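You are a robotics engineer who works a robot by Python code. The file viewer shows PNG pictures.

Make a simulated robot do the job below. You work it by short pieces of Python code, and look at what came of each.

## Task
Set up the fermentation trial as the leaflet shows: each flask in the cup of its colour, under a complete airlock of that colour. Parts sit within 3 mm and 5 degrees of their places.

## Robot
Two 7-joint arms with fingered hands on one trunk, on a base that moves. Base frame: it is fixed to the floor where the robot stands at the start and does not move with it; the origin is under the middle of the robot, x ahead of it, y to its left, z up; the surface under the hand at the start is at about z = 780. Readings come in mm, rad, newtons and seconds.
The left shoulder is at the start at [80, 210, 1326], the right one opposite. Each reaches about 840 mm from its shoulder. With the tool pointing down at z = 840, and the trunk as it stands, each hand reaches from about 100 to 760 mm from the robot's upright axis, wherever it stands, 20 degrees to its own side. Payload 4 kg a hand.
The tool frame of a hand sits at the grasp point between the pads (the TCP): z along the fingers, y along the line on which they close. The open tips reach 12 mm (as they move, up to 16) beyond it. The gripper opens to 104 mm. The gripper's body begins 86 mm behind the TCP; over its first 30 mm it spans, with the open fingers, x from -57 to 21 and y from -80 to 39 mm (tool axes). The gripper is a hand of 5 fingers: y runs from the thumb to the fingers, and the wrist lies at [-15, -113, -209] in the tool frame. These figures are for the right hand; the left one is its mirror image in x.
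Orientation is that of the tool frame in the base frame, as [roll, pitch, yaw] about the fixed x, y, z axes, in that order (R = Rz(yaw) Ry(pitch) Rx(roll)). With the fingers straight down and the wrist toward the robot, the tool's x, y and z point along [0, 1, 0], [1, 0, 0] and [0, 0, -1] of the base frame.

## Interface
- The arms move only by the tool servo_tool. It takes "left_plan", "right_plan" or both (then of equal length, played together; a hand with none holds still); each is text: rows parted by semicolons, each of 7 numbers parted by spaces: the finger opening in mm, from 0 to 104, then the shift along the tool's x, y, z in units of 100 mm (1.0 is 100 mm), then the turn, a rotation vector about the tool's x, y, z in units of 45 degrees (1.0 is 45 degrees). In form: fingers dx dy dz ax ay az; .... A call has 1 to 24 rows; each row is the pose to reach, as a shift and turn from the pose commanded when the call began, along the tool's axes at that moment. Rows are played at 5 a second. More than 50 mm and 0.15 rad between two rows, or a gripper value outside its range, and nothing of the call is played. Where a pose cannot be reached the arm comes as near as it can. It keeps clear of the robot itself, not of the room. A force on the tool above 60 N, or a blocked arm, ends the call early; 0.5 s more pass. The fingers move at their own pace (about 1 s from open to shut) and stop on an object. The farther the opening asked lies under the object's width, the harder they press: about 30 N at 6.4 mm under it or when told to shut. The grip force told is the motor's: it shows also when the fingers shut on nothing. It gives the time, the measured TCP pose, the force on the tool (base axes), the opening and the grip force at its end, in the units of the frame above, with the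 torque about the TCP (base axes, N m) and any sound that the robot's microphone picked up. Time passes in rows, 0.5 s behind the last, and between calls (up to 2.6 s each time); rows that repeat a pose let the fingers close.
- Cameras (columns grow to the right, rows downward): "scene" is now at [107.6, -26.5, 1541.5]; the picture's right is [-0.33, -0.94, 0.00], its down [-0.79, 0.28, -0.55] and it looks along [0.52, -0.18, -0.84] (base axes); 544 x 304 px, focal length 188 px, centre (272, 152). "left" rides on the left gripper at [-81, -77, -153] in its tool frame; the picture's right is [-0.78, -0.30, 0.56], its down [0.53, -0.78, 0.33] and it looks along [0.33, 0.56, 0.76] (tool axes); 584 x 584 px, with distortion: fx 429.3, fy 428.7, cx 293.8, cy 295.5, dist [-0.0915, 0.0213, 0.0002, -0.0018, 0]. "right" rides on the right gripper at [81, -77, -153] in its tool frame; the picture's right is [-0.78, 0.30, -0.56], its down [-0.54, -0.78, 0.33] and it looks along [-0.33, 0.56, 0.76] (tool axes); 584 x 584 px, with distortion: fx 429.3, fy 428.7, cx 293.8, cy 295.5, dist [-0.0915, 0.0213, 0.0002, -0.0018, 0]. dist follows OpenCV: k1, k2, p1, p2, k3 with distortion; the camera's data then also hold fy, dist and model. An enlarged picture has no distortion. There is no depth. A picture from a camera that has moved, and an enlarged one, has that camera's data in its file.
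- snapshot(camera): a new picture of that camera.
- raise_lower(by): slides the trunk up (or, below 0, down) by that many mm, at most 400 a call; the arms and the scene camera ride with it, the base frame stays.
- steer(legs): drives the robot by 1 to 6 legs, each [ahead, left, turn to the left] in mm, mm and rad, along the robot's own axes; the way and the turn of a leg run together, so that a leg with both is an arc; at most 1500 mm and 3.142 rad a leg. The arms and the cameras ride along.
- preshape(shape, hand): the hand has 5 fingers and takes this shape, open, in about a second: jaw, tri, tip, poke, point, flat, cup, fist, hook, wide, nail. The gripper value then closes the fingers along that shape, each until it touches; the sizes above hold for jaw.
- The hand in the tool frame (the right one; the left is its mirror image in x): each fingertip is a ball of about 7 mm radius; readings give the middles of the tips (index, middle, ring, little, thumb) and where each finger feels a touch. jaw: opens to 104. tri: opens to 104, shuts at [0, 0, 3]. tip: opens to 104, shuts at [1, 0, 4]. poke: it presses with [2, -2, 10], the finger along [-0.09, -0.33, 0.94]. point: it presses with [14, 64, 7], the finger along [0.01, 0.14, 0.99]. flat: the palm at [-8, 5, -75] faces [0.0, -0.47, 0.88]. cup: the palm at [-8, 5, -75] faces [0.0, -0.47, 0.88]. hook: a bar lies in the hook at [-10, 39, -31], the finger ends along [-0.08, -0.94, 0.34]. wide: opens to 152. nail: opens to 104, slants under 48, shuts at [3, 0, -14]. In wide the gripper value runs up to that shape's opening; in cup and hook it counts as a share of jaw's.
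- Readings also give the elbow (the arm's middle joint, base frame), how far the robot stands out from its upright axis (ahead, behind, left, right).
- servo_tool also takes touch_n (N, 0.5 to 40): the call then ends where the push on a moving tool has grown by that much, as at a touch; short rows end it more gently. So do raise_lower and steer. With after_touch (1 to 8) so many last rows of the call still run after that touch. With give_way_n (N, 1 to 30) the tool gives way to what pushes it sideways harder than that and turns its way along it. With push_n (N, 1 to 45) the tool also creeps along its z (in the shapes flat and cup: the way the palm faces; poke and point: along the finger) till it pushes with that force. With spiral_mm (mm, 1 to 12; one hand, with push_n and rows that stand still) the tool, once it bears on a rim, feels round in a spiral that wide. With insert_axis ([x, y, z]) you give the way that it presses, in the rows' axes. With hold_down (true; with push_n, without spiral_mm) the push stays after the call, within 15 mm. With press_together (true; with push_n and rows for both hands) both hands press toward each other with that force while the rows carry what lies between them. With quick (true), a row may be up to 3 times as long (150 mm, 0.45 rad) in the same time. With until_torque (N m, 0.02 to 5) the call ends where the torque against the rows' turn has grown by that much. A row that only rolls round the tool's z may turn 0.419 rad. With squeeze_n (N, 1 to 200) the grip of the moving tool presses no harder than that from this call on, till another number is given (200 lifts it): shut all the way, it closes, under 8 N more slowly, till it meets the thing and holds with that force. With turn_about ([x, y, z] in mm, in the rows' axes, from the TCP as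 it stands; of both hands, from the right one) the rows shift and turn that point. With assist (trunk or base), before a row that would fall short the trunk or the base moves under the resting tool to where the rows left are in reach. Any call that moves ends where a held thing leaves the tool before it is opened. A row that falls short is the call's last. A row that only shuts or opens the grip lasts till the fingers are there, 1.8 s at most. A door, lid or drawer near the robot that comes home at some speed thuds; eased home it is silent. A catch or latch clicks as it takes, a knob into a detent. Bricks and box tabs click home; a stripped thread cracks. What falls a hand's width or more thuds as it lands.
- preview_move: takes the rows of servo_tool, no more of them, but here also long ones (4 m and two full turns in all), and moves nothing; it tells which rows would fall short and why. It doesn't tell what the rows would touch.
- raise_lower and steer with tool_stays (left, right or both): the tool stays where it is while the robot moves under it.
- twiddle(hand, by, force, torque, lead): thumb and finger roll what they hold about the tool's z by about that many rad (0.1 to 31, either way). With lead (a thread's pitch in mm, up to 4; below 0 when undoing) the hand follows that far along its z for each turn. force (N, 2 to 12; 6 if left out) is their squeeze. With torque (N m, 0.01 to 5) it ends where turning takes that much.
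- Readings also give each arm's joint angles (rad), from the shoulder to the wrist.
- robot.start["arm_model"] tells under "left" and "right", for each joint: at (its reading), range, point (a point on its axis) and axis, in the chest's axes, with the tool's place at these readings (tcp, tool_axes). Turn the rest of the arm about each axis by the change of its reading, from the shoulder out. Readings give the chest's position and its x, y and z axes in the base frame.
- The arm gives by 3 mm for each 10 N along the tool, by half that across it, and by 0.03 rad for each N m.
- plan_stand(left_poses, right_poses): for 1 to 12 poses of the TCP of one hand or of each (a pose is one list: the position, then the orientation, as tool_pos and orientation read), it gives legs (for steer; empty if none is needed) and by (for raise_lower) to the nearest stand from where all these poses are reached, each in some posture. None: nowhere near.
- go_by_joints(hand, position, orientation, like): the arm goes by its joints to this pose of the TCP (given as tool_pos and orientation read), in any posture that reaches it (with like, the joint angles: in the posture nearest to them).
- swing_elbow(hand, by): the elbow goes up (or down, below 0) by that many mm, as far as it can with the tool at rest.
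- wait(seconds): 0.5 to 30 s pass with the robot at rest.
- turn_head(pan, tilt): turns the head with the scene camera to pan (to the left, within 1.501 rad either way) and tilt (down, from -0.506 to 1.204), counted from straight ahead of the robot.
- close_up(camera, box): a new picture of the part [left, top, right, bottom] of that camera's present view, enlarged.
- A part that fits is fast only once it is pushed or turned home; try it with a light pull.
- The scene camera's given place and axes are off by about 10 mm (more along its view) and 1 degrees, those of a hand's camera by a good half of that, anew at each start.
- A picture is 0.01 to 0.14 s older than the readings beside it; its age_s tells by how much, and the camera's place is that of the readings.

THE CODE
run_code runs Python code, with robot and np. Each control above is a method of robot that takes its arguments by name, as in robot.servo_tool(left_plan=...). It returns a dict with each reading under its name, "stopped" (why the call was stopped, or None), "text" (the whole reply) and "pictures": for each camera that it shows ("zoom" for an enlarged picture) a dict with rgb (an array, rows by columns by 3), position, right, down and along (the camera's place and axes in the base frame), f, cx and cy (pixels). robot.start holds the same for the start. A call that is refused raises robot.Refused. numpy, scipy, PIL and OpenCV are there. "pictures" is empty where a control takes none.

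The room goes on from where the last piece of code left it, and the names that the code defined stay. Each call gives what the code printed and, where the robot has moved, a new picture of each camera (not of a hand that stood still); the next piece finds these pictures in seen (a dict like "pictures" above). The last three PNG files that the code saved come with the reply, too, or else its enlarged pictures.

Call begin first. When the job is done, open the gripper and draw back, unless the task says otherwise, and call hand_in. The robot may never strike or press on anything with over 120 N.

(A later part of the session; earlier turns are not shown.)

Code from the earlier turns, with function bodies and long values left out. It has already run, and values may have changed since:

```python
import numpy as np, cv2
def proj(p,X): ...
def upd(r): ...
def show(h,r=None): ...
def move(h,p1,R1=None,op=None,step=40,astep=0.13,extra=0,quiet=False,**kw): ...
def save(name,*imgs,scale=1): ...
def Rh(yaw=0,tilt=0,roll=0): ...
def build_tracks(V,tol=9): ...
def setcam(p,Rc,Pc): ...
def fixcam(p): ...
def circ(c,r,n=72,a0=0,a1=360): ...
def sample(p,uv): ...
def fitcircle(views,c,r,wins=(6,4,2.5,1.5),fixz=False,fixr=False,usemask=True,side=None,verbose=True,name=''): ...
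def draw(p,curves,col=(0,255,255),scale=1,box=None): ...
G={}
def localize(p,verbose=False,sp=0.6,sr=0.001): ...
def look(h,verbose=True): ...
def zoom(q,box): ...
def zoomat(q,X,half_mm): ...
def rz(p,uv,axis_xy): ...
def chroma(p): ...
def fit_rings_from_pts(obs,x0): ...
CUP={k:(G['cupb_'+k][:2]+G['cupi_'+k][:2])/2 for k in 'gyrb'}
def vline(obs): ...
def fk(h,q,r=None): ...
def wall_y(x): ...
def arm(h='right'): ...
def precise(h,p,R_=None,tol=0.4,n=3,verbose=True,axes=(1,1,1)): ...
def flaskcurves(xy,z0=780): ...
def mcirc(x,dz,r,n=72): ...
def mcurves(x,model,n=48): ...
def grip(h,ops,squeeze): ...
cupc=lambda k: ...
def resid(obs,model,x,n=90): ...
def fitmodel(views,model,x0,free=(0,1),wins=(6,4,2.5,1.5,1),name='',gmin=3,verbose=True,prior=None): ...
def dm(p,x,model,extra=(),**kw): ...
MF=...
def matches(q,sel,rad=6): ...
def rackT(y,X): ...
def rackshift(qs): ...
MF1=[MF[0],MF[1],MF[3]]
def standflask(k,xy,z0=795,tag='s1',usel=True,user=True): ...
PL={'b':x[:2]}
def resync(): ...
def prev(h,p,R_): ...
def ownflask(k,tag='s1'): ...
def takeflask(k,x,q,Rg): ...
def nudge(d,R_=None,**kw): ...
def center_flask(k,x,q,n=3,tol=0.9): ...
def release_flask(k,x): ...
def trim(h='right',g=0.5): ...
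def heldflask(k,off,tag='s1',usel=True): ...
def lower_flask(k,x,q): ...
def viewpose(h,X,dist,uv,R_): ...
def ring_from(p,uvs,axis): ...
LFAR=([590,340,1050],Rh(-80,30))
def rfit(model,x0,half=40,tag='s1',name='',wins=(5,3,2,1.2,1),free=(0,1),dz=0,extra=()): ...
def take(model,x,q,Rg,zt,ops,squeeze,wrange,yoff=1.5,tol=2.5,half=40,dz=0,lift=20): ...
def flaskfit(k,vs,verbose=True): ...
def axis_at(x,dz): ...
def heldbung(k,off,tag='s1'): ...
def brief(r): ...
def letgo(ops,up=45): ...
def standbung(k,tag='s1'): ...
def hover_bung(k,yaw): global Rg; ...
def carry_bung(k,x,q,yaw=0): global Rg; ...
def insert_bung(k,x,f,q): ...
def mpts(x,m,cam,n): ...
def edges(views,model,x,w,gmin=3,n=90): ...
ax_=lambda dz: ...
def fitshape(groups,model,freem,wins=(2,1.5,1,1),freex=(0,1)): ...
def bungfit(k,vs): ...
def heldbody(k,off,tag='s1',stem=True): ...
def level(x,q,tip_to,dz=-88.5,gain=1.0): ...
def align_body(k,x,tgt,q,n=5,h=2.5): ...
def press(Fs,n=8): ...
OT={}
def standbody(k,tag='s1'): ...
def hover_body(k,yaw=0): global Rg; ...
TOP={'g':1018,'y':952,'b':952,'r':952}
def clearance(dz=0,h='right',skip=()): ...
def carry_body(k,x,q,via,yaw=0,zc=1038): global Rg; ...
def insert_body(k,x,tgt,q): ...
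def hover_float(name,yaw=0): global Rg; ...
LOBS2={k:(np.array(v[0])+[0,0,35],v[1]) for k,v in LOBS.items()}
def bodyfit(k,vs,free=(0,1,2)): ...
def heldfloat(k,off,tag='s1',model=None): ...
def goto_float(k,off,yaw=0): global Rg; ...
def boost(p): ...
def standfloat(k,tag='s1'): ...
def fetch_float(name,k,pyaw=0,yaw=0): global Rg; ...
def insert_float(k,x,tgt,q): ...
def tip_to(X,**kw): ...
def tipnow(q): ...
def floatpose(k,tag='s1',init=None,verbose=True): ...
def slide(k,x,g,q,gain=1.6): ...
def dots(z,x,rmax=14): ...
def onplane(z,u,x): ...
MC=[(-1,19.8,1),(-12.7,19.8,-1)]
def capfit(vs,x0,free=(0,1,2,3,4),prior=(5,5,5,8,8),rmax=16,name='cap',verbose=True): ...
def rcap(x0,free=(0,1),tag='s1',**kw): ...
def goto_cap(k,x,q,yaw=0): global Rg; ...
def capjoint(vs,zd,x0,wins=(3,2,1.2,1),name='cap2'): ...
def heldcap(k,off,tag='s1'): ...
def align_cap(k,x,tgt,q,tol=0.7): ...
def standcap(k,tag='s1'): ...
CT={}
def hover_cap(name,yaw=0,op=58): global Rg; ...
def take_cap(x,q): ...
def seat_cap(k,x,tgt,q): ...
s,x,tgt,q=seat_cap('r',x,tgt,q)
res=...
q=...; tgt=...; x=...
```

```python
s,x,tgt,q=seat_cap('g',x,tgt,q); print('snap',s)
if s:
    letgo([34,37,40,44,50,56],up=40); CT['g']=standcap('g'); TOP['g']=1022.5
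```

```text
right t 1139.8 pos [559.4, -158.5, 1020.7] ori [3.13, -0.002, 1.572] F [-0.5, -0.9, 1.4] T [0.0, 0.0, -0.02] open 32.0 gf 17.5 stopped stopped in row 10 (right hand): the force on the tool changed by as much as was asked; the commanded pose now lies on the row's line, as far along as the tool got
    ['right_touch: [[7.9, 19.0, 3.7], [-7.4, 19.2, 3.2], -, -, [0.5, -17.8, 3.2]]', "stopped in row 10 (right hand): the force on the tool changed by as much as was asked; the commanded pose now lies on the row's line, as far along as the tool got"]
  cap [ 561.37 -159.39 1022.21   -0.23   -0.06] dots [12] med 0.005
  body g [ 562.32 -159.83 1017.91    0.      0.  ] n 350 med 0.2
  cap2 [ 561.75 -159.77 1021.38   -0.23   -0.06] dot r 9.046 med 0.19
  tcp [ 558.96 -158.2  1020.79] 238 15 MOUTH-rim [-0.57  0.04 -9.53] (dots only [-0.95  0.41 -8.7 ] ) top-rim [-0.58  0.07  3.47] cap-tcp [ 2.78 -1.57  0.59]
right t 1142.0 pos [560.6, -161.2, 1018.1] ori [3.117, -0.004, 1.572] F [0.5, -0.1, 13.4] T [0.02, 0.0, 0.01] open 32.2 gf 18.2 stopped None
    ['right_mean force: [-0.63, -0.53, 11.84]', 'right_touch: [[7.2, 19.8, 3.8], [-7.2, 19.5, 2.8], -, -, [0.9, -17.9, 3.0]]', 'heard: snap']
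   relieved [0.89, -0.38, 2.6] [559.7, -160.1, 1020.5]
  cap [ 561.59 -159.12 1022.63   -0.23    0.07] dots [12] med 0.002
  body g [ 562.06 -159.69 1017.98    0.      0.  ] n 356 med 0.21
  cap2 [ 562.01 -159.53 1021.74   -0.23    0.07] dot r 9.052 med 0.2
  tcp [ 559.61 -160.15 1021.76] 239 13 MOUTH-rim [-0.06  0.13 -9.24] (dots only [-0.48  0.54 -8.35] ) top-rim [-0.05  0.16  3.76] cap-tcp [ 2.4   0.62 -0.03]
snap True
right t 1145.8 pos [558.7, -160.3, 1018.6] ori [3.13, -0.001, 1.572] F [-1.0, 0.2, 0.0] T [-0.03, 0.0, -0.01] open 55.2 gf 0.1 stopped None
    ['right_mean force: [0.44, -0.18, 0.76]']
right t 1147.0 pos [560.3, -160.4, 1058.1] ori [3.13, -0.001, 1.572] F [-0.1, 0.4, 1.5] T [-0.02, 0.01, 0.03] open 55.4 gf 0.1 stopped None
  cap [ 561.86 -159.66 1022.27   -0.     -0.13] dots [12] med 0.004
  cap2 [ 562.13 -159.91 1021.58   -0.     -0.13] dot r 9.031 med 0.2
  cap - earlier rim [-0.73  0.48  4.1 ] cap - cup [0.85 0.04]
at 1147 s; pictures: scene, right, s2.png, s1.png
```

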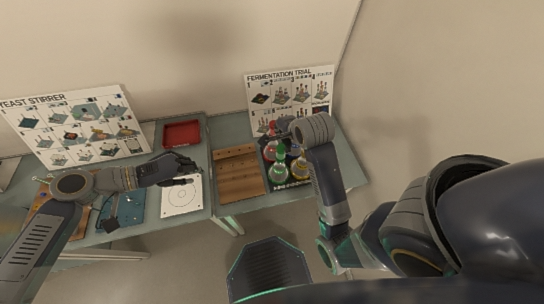

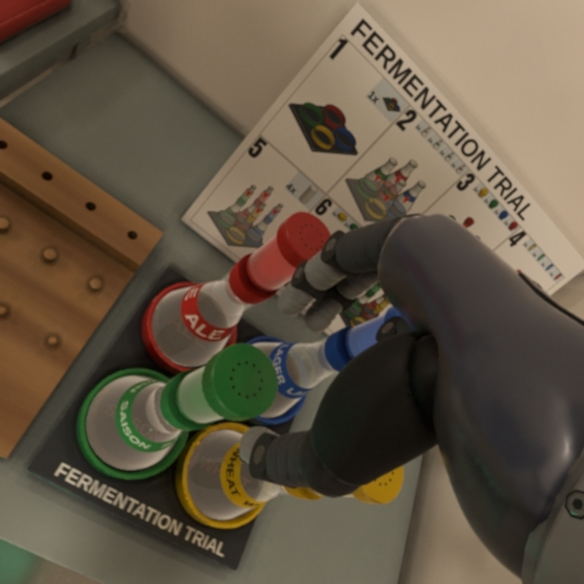

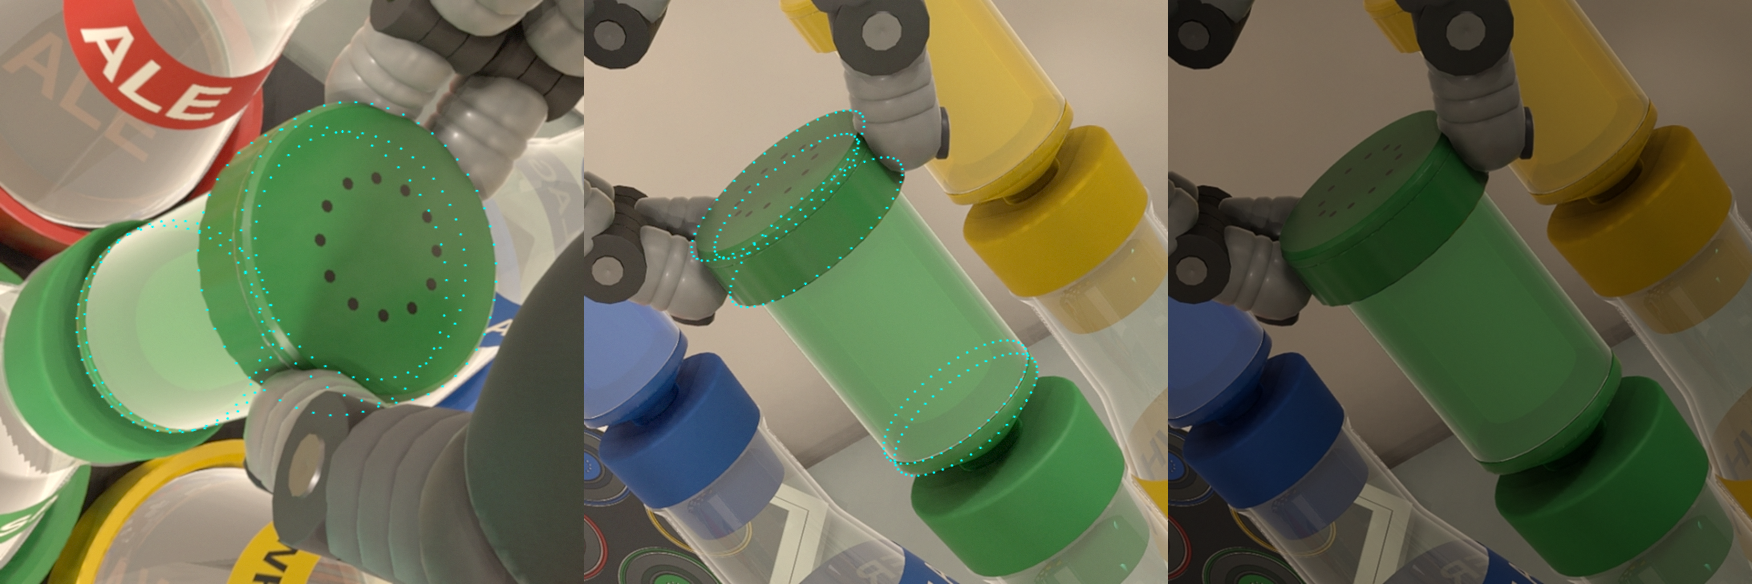

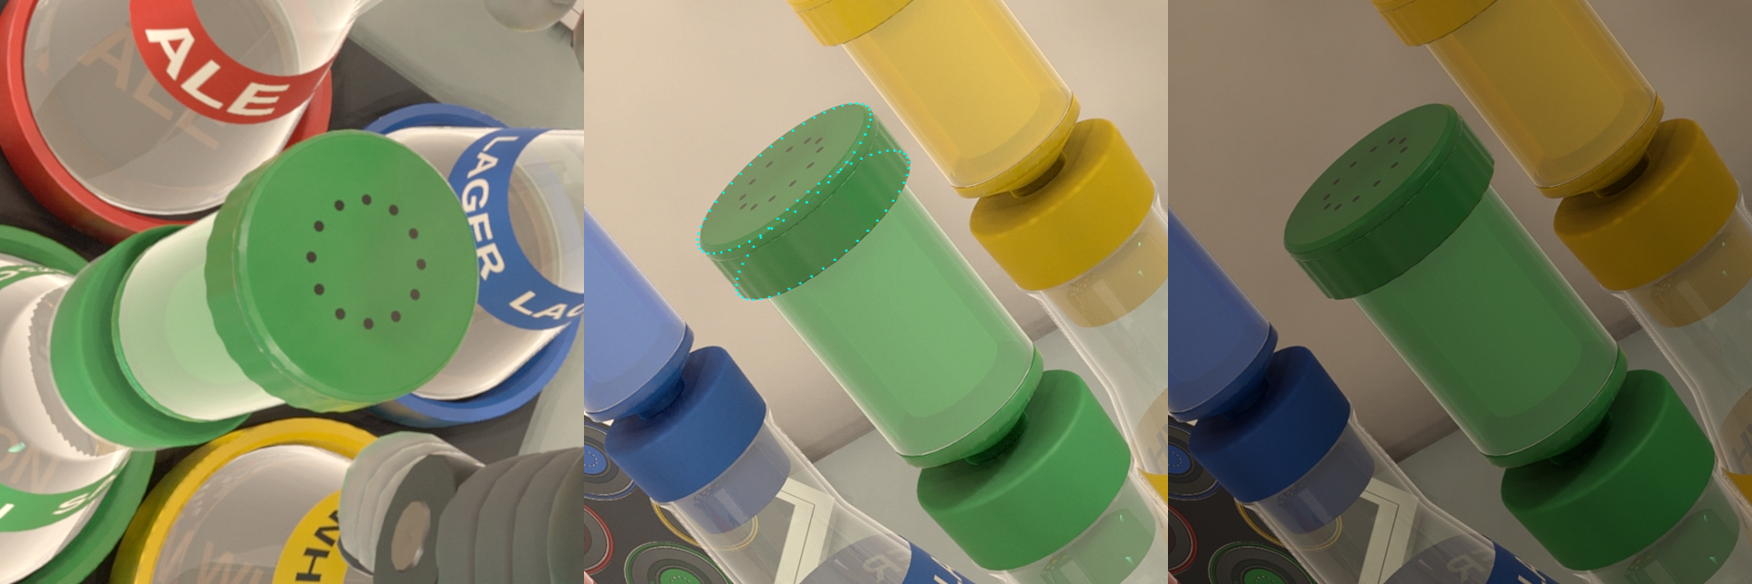

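```python
r=nudge([0,0,40],step=15); trim(g=0.3)
move('right',[470,-300,1100],Rh(0),step=25,extra=1); arm(); clearance(0)
q=look('right'); ql=look('left')
save('s1',boost(zoomat(q,[615,-215,900],170)),boost(zoomat(ql,[615,-215,900],170)))
print(MF,MF1)
```

```text
right t 1148.0 pos [560.6, -160.1, 1100.3] ori [3.129, 0.002, 1.573] F [-0.2, -0.5, -0.3] T [0.02, 0.01, -0.01] open 55.6 gf 0.2 stopped None
right t 1150.2 pos [468.0, -301.8, 1099.1] ori [3.137, 0.004, 1.574] F [-0.7, -1.6, 0.0] T [-0.02, -0.01, -0.04] open 55.6 gf 0.0 stopped None
right q [-0.058, 0.091, 0.716, 2.379, 0.346, -1.897, -0.473] elbow [ 220. -196. 1066.] wrist [ 350. -315. 1309.] wall gap of joint centres 252 stands out [435.0, 270.0, 529.0, 362.0] chest z 1365.5
  clearance (arm, hand box) {'g': (225, 158), 'y': (184, 120), 'b': (252, 168), 'r': (287, 202)}
loc right 232 med 0.24 d [-0.14 -0.04  0.09 -0.09  0.05 -0.38] tp [ 467.86 -301.84 1099.19]
loc left 17 med 0.27 d [ 0.07  0.27 -0.31  0.14  0.08 -0.15] tp [ 508.37  123.57 1073.69]
[[np.float64(61.40573598873147), np.float64(29.335567388889988), -1], [np.float64(85.50608166294138), np.float64(22.982782314458934), -1], [np.float64(8.361784526547984), np.float64(34.224399836825306), -1, 8], [np.float64(139.45879692360498), np.float64(16.832664514696866), 0, 2]] [[np.float64(61.40573598873147), np.float64(29.335567388889988), -1], [np.float64(85.50608166294138), np.float64(22.982782314458934), -1], [np.float64(139.45879692360498), np.float64(16.832664514696866), 0, 2]]
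at 1150 s; pictures: scene, right, s1.png
```

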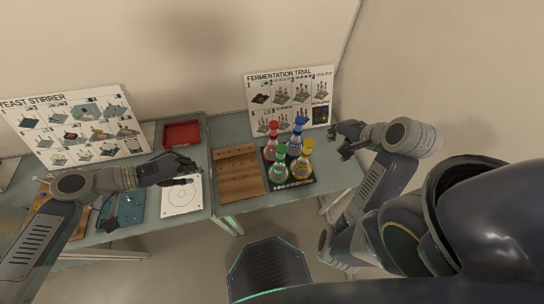

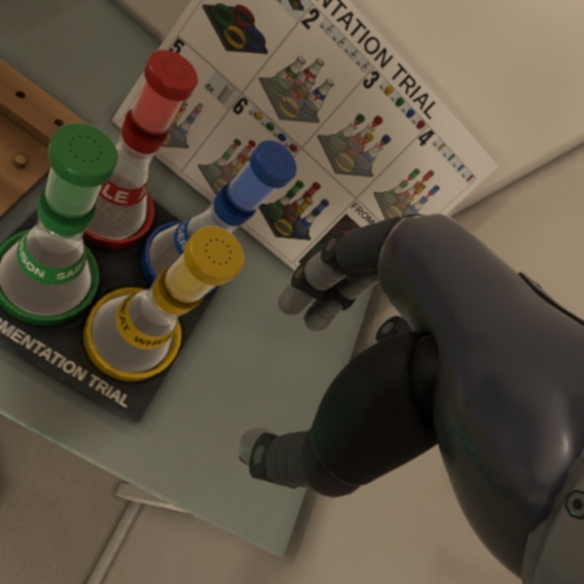

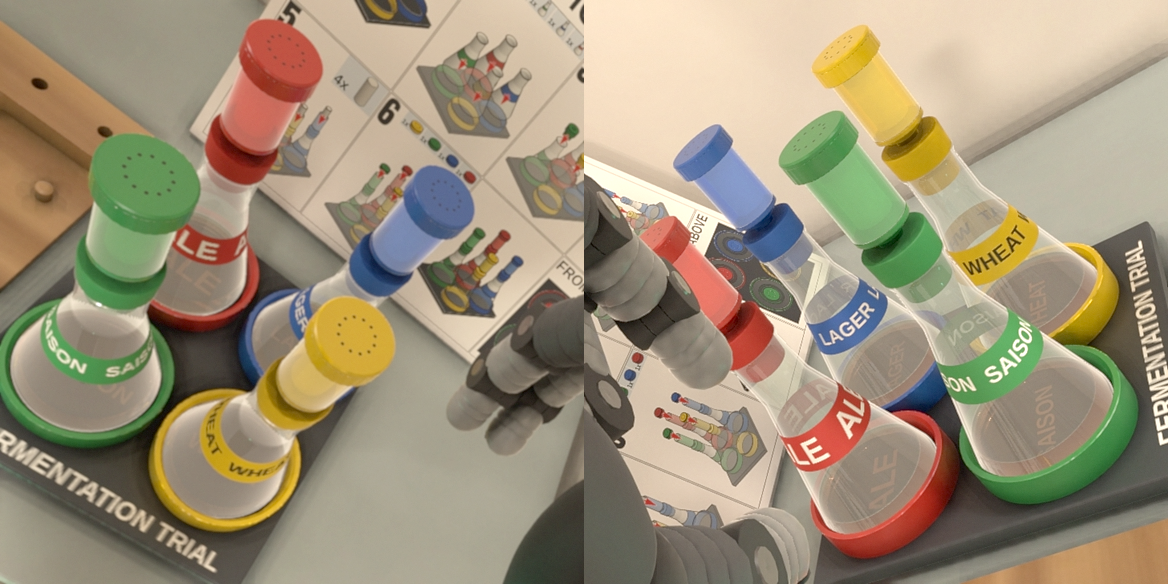

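```python
move('left',*LOBS2['r'],extra=1,quiet=True)
q=look('right',False); ql=look('left',False)
try: rackshift([q,ql])
except Exception as e: print('rack',e)
ims=[];ims2=[]
MFS=[(-14,10.55,'cyl',-42),(-44.5,10.4,-1)]
MBS=[(-53.5,16.6,-1),(-56.9,16.46,-1),(-12,16.47,'cyl',-52)]
for k in 'gyrb':
    a=zoomat(q,np.r_[PL[k],870],70); b=zoomat(ql,np.r_[PL[k],870],70)
    f=flaskfit(k,[a,b],verbose=False)
    a=zoomat(q,OT[k]-[0,0,22],42); b=zoomat(ql,OT[k]-[0,0,25],42)
    cp=fitmodel([a,b],MC,CT[k],free=(0,1,2),wins=(2,1.5,1),verbose=False,prior=[3,3,2,1,1])
    g=fitmodel([a,b],MBS,np.r_[cp[:2],cp[2]-3.8],free=(0,1),wins=(1.5,1,1),verbose=False,prior=[3,3,1,1,1])
    fl=fitmodel([a,b],MFS,np.r_[g[:2],g[2]-5.2],free=(0,1),wins=(2.5,2,1.5,1),verbose=False,gmin=0.6,prior=[3,3,1,2,2])
    print(k,'flask-cup',f[:2]-CUP[k][:2],'z',round(f[2],1),'cap-cup',cp[:2]-CUP[k][:2],'capz',round(cp[2],1),'float-body',fl[:2]-g[:2],'float-cup',fl[:2]-CUP[k][:2])
    ims.append(dm(boost(b),fl,MFS)); ims2.append(dm(boost(a),fl,MFS))
save('s1',*ims,scale=0.8); save('s2',*ims2,scale=0.8)
save('s3',zoomat(ql,[840,-300,860],130),zoomat(q,[870,-280,920],190))
```

```text
rack shift [0.   0.08 0.05] n 54 med 0.19
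g flask-cup [1.01 0.49] z 795.2 cap-cup [0.91 0.4 ] capz 1022.1 float-body [-0.26 -0.84] float-cup [ 0.44 -0.58]
y flask-cup [-0.04  0.81] z 794.8 cap-cup [-0.11  0.84] capz 1022.1 float-body [-0.21  0.93] float-cup [-0.39  1.76]
r flask-cup [1.53 1.62] z 795.2 cap-cup [1.74 1.45] capz 1022.1 float-body [-0.15  0.53] float-cup [1.38 1.89]
b flask-cup [0.27 0.86] z 794.9 cap-cup [0.41 0.96] capz 1022.0 float-body [-1.57  0.14] float-cup [-1.04  1.13]
at 1151 s; pictures: scene, left, s1.png, s2.png, s3.png
```

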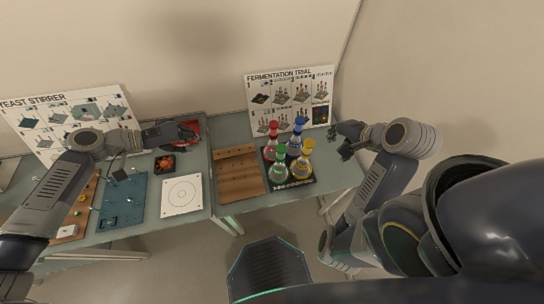

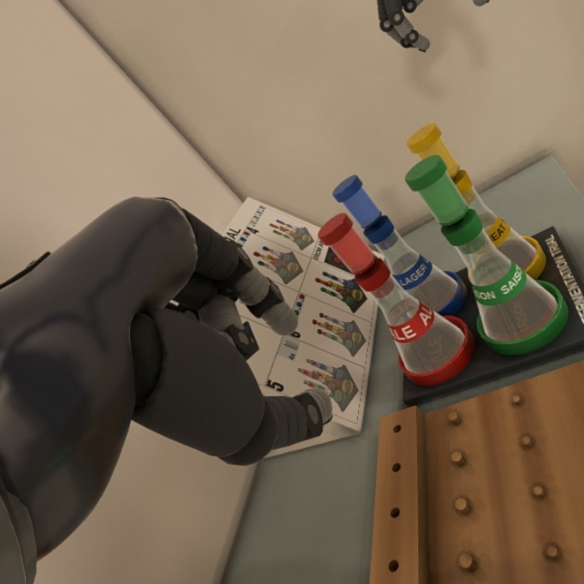

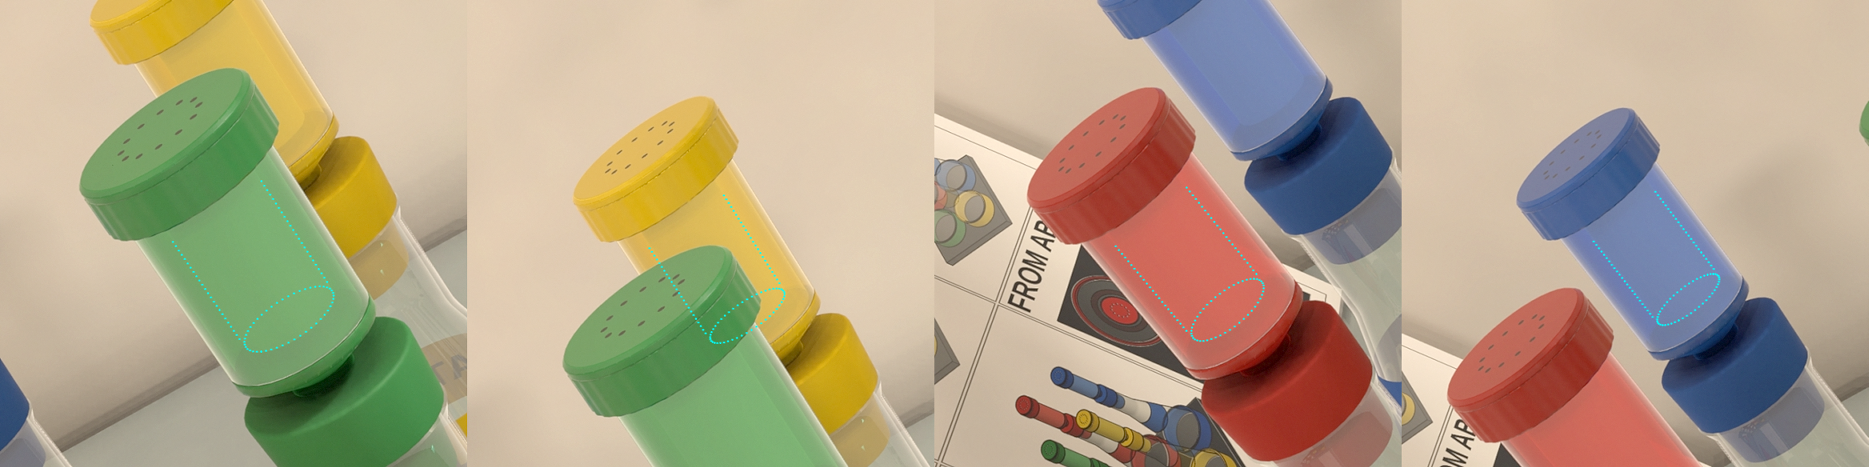

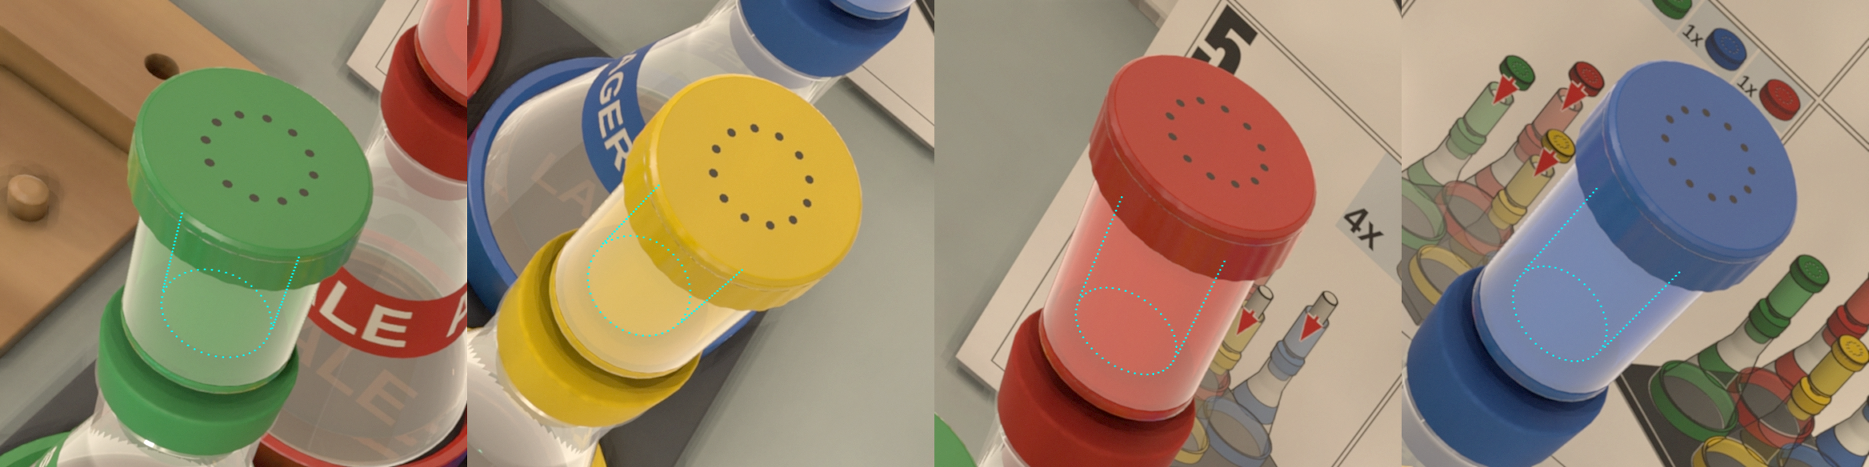

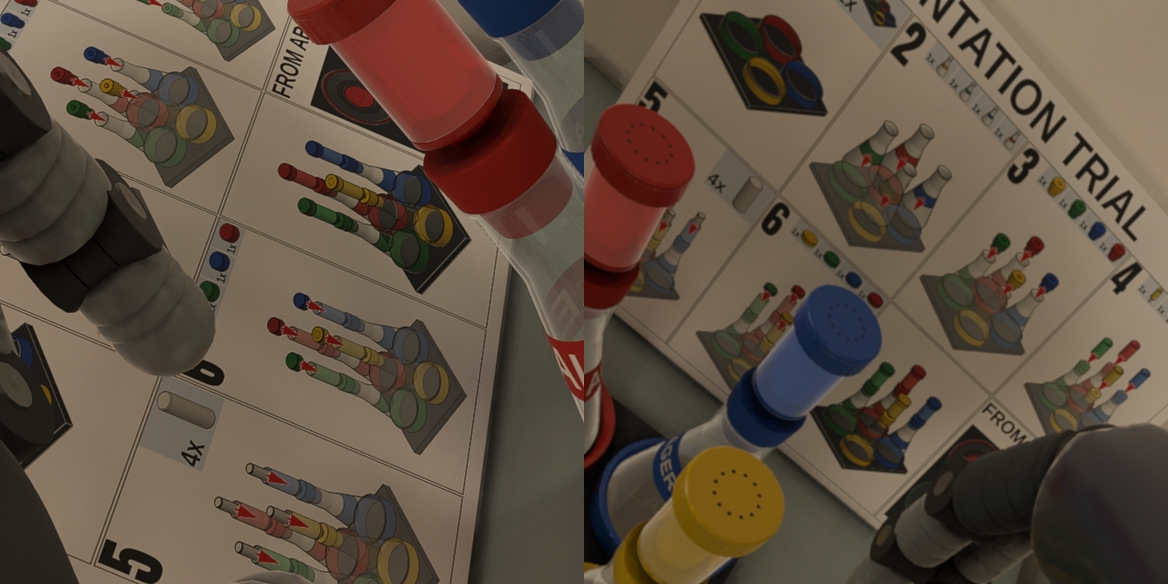

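```python
ims=[]
for k in 'rg':
    a=zoomat(q,np.r_[PL[k],830],75); b=zoomat(ql,np.r_[PL[k],830],75)
    M_,X_=fitshape([([a,b],np.r_[CUP[k][:2],795.5])],[(0,50,-1)],[(0,1)],wins=(2.5,1.5,1,1))
    f=flaskfit(k,[a,b],verbose=False); print(k,'cup now',X_[0][:2],'vs',CUP[k][:2],'flask-cup',f[:2]-X_[0][:2],np.linalg.norm(f[:2]-X_[0][:2]).round(2))
    ims+= [draw(boost(v),mcurves(X_[0],M_)+mcurves(f,MF1[:2])) for v in (a,b)]
save('s1',*ims,scale=0.8)
move('left',*LFAR,op=90)
move('right',[400,-320,1120],Rh(0),op=92,step=25,extra=2); arm(); clearance(0)
r=upd(robot.wait(seconds=3)); brief(r)
q=look('right',False); save('s2',boost(zoomat(q,[615,-215,900],170)))
for k in 'gyrb':
    z=zoomat(q,CT[k][:3]-[0,0,4],32); c_=capfit([z],CT[k],free=(0,1),verbose=False); print(k,'cap moved',c_[:2]-CT[k][:2])
```

```text
[[0, 49.24, -1]] [array([ 670.86, -166.35,  795.5 ,    0.  ,    0.  ])] med 0.09562740813568901
r cup now [ 670.86 -166.35] vs [ 671.08 -166.41] flask-cup [1.72 1.56] 2.32
[[0, 49.14, -1]] [array([ 561.05, -159.73,  795.5 ,    0.  ,    0.  ])] med 0.08688668859890754
g cup now [ 561.05 -159.73] vs [ 561.28 -159.95] flask-cup [1.23 0.27] 1.26
left t 1153.2 pos [590.5, 343.6, 1050.4] ori [2.624, 0.004, 0.181] F [-1.1, -0.2, -0.1] T [0.03, 0.0, -0.02] open 90.7 gf 0.1 stopped None
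right t 1158.0 pos [397.8, -322.3, 1119.3] ori [3.137, 0.006, 1.574] F [0.2, -0.5, -0.4] T [-0.02, -0.01, -0.02] open 90.5 gf 0.0 stopped None
right q [-0.208, 1.496, 1.777, 2.503, -0.859, -1.937, -2.236] elbow [ 499. -129. 1343.] wrist [ 282. -336. 1329.] wall gap of joint centres 227 stands out [518.0, 270.0, 598.0, 386.0] chest z 1361.1
  clearance (arm, hand box) {'g': (263, 208), 'y': (244, 163), 'b': (316, 236), 'r': (296, 271)}
    ['right_mean force: [0.17, -0.06, -0.03]']
g cap moved [1.01 0.55]
y cap moved [ 0.4  -0.15]
r cap moved [0.68 0.21]
b cap moved [ 0.96 -0.05]
at 1161 s; pictures: scene, right, left, s1.png, s2.png
```

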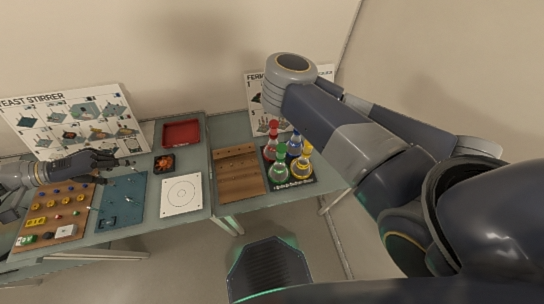

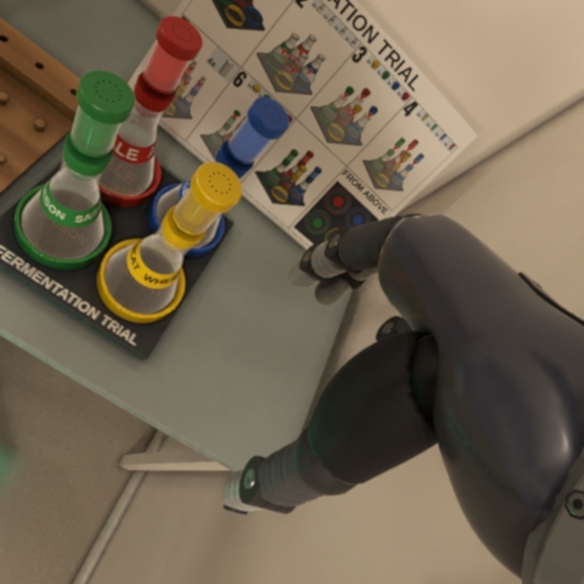

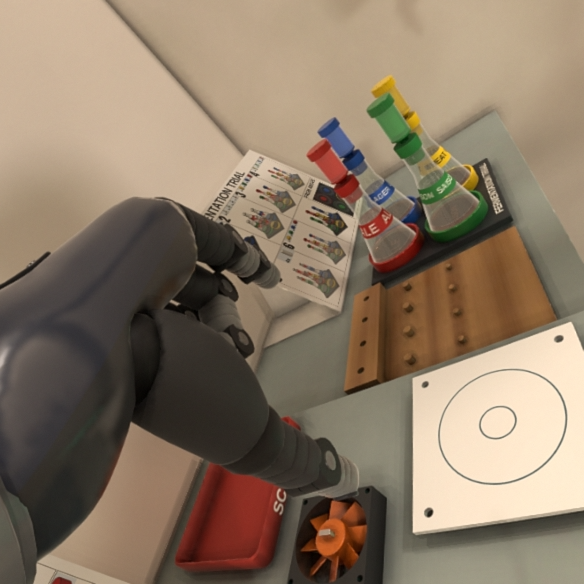

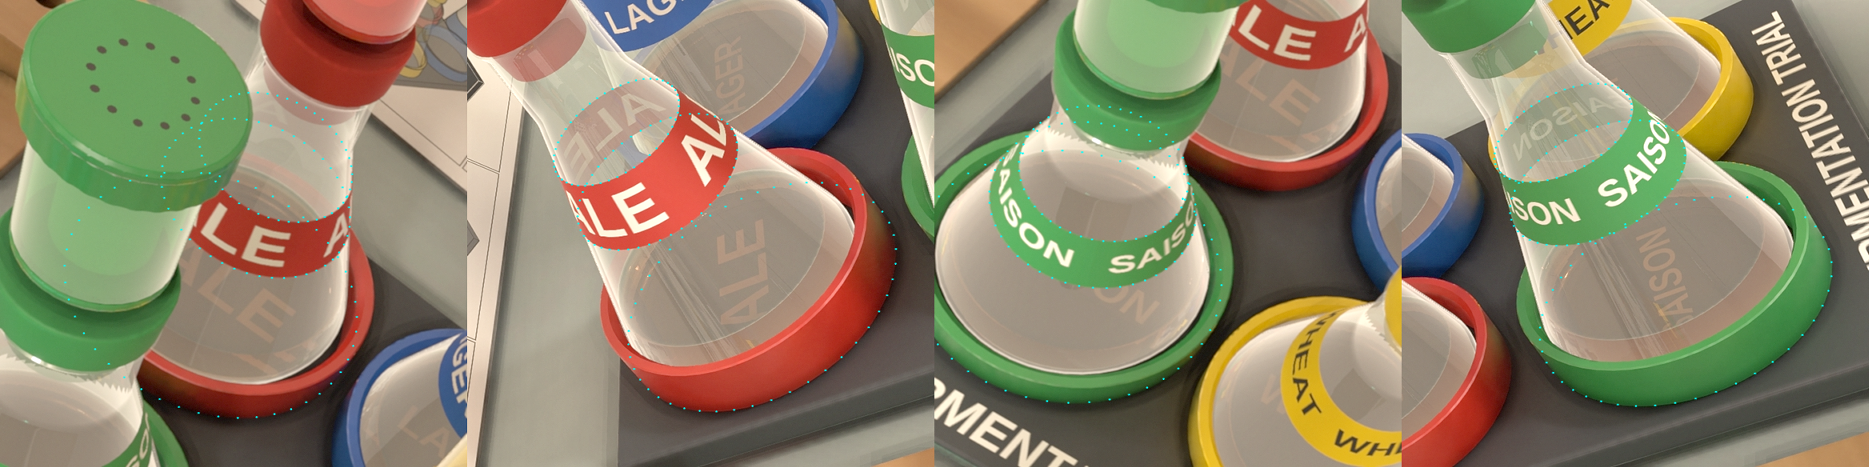

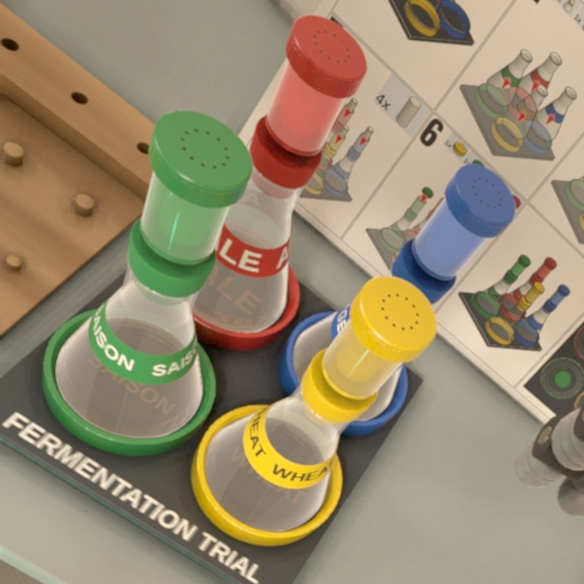

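```python
q=look('right'); ql=look('left'); rackshift([q,ql])
for k in 'gyrb':
    a=zoomat(q,np.r_[PL[k],870],70); b=zoomat(ql,np.r_[PL[k],870],70); f=flaskfit(k,[a,b],verbose=False)
    a=zoomat(q,OT[k]-[0,0,22],42); b=zoomat(ql,OT[k]-[0,0,25],42)
    cp=fitmodel([a,b],MC,CT[k],free=(0,1,2),wins=(2,1.5,1),verbose=False,prior=[3,3,2,1,1])
    g=fitmodel([a,b],MBS,np.r_[cp[:2],cp[2]-3.8],free=(0,1),wins=(1.5,1,1),verbose=False,prior=[3,3,1,1,1])
    fl=fitmodel([a,b],MFS,np.r_[g[:2],g[2]-5.2],free=(0,1),wins=(2.5,2,1.5,1),verbose=False,gmin=0.6,prior=[3,3,1,2,2])
    print(k,'flask-cup',f[:2]-CUP[k][:2],'cap-flask',cp[:2]-f[:2],'capz',round(cp[2],1),'float-body',fl[:2]-g[:2])
save('s1',boost(zoomat(ql,[615,-215,910],160)))
```

```text
loc right 191 med 0.27 d [-1.39 -0.13  0.52 -0.25  0.11  0.1 ] tp [ 396.51 -322.33 1119.82]
loc left 48 med 0.36 d [-0.13 -0.66  0.08 -0.1  -0.01 -0.25] tp [ 590.27  342.64 1050.28]
rack shift [0.02 0.05 0.05] n 40 med 0.23
g flask-cup [1.43 0.54] cap-flask [ 0.01 -0.13] capz 1021.9 float-body [-1.25 -1.22]
y flask-cup [0.32 0.75] cap-flask [-0.05  0.08] capz 1022.0 float-body [-0.94  1.01]
r flask-cup [1.98 1.54] cap-flask [ 0.18 -0.05] capz 1022.0 float-body [-0.11  0.47]
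b flask-cup [-0.42  1.75] cap-flask [ 1.38 -0.92] capz 1021.9 float-body [-1.68  0.13]
at 1161 s; pictures: s1.png
```

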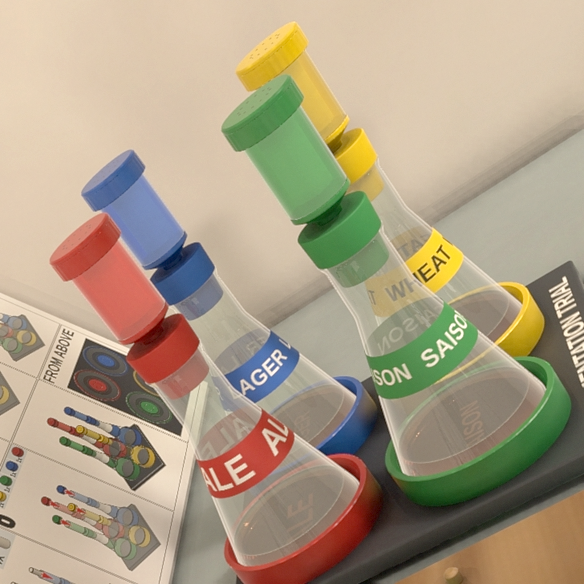

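```python
VL=[];VU=[]
def grabv(h):
    qq=look(h,False); VL.append(zoomat(qq,np.r_[PL['r'],835],72)); VU.append(zoomat(qq,OT['r']-[0,0,25],42)); print(h,qq['position'],qq['nm'])
grabv('left')
for kk in ('r','b','g','y'):
    move('left',*LOBS2[kk],op=30,extra=1,quiet=True); grabv('left')
Mc,Xc=fitshape([(VL,np.r_[CUP['r'][:2],795.5])],[(0,49.3,-1)],[(0,1)],wins=(2,1.5,1,1))
Mf,Xf=fitshape([(VL,np.r_[PL['r'],795])],[list(m) for m in MF1[:2]],[(0,1),(1,1)],wins=(2,1.5,1,1))
print('flask-cup',Xf[0][:2]-Xc[0][:2])
for v,u in zip(VL,VU):
    d=v['position'][:2]-CUP['r'][:2]; d/=np.linalg.norm(d); n=np.array([d[1],-d[0]])
    c_=fitmodel([v],Mc,Xc[0],wins=(1.5,1,1),verbose=False); f_=fitmodel([v],Mf,Xf[0],wins=(1.5,1,1),verbose=False)
    g=fitmodel([u],[(-12,16.47,'cyl',-52)],np.r_[Xf[0][:2],1018],wins=(1.5,1,1),verbose=False,prior=[1,1,1,1,1])
    fl=fitmodel([u],[(-14,10.55,'cyl',-42)],np.r_[g[:2],1012.8],wins=(2,1.5,1),verbose=False,gmin=0.6,prior=[1,1,1,1,1])
    print('across',n,'flask-cup',round((f_-c_)[:2]@n,2),'body-cup',round((g-c_)[:2]@n,2),'float-body',round((fl-g)[:2]@n,2))
save('s1',*[draw(boost(v),mcurves(Xc[0],Mc)+mcurves(Xf[0],Mf)) for v in VL[2:]])
```

```text
left [ 485.43  475.49 1144.86] 42
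left [ 511.15  257.12 1161.47] 51
left [ 518.23  168.28 1162.35] 23
left [ 403.19  261.98 1162.53] 15
left [ 318.12  110.44 1172.94] 40
[[0, 48.93, -1]] [array([ 670.72, -165.76,  795.5 ,    0.  ,    0.  ])] med 0.10536758756920675
[[np.float64(61.41), 29.2, -1], [np.float64(85.51), 22.93, -1]] [array([ 672.25, -164.4 ,  795.  ,    0.  ,    0.  ])] med 0.09995323927785175
flask-cup [1.53 1.37]
across [0.96 0.28] flask-cup 1.79 body-cup 1.07 float-body -4.66
across [0.94 0.35] flask-cup 1.92 body-cup 1.98 float-body 0.05
across [0.91 0.42] flask-cup 1.92 body-cup 1.68 float-body 0.15
across [0.85 0.53] flask-cup 2.18 body-cup 2.2 float-body -1.34
across [0.62 0.79] flask-cup 2.24 body-cup 1.56 float-body -0.75
at 1167 s; pictures: scene, left, s1.png
```

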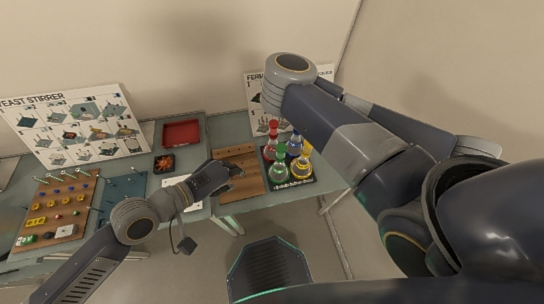

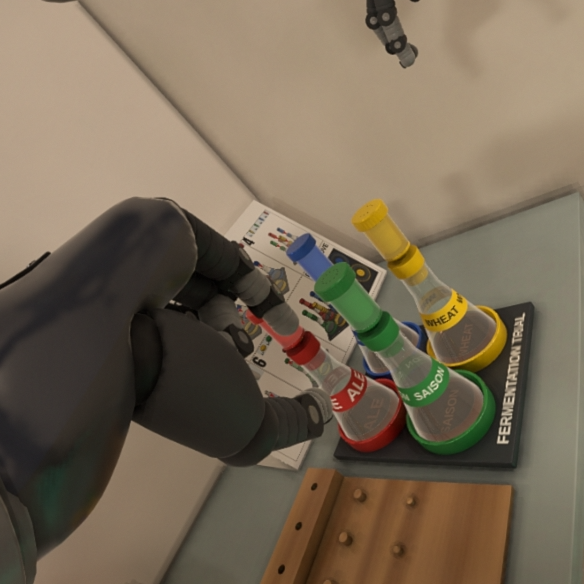

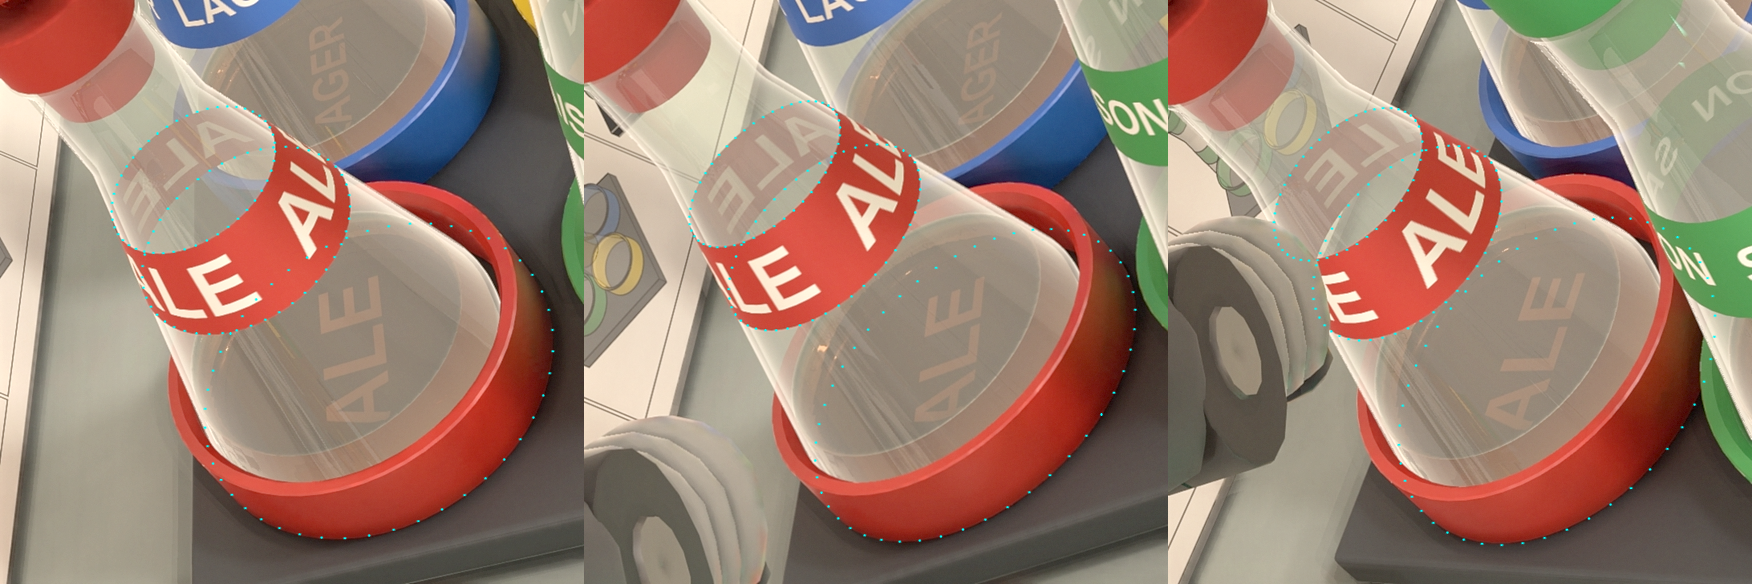

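```python
move('left',*LFAR,op=90,extra=1)
def hard(u):
    im=u['rgb'].astype(np.float32); g=im[...,1]; c=proj(u,OT['r']-[0,0,35]).astype(int); p=g[c[1]-50:c[1]+50,c[0]-50:c[0]+50]; m=np.median(p)
    return dict(u,rgb=np.repeat(np.clip((g-m)*6+140,0,255)[...,None],3,2).astype(np.uint8))
x0=np.r_[Xf[0][:2],1012.8]
save('s1',*[dm(hard(u),x0,[(-14,10.55,'cyl',-42)]) for u in VU[:3]])
save('s2',*[boost(u) for u in VU[3:]])
show('left'); show('right')
```

```text
left t 1170.4 pos [591.4, 340.0, 1051.8] ori [2.625, 0.0, 0.186] F [0.1, 0.4, 0.4] T [-0.01, 0.01, 0.02] open 90.3 gf 0.0 stopped None
left t 1170.4 pos [591.4, 340.0, 1051.8] ori [2.625, 0.0, 0.186] F [0.1, 0.4, 0.4] T [-0.01, 0.01, 0.02] open 90.3 gf 0.0 stopped None
right t 1170.4 pos [397.0, -322.3, 1120.5] ori [3.137, 0.006, 1.574] F [0.5, 0.2, 0.2] T [0.0, 0.02, 0.01] open 90.5 gf 0.1 stopped None
at 1170 s; pictures: scene, left, s1.png, s2.png
```

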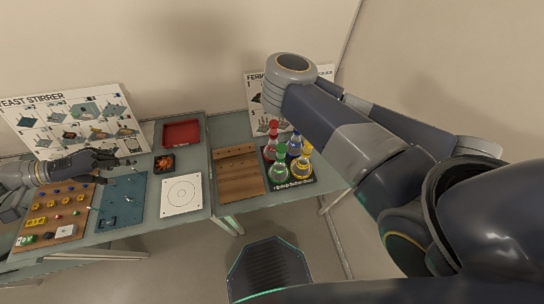

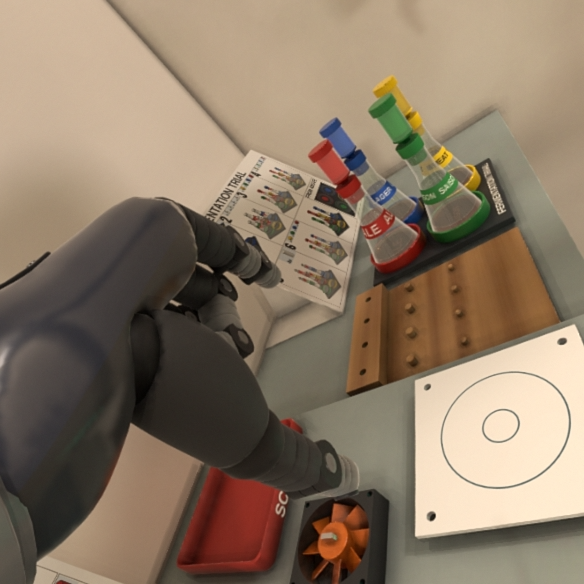

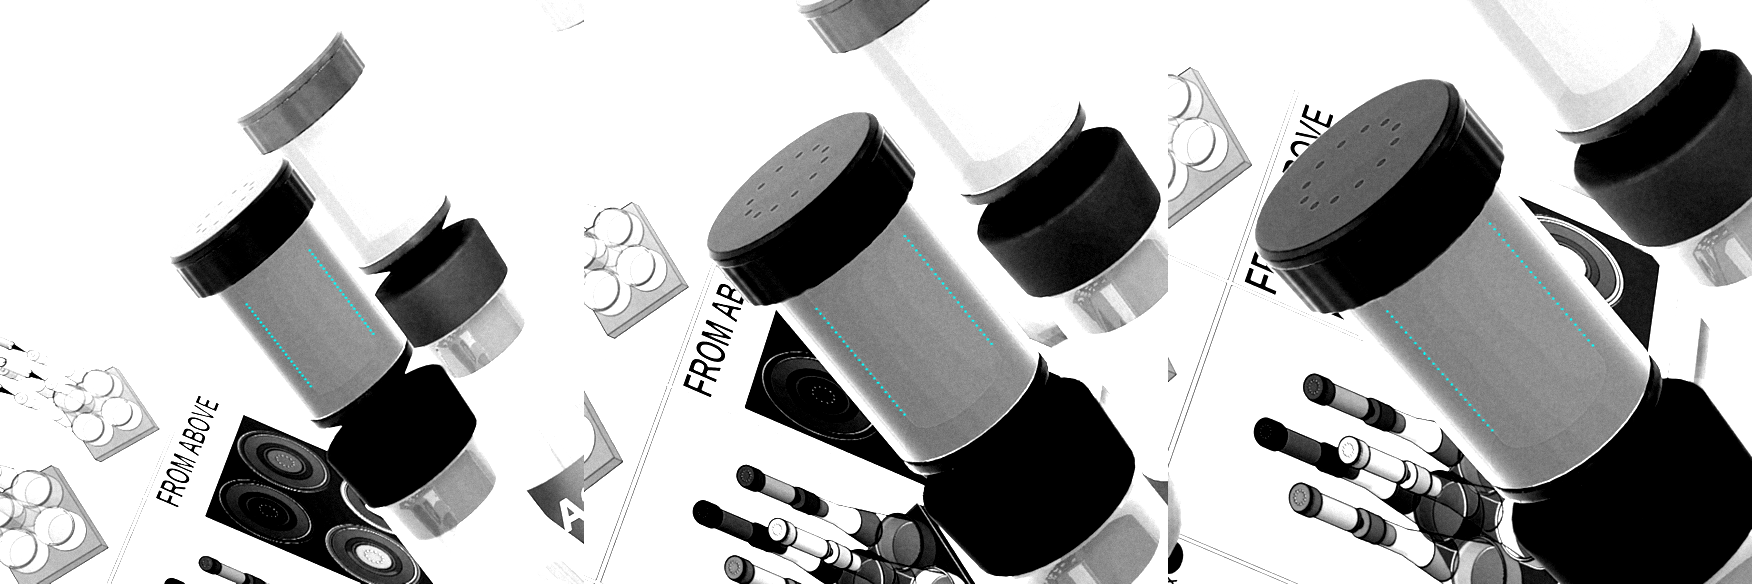

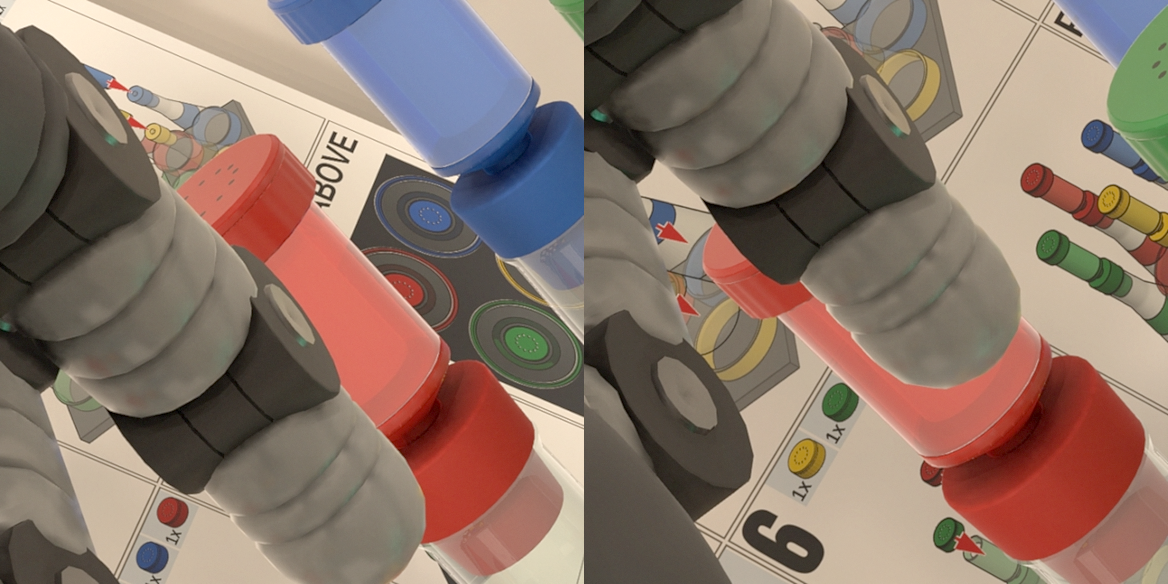

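Request:
hand_in()

```text
Handed in.
```

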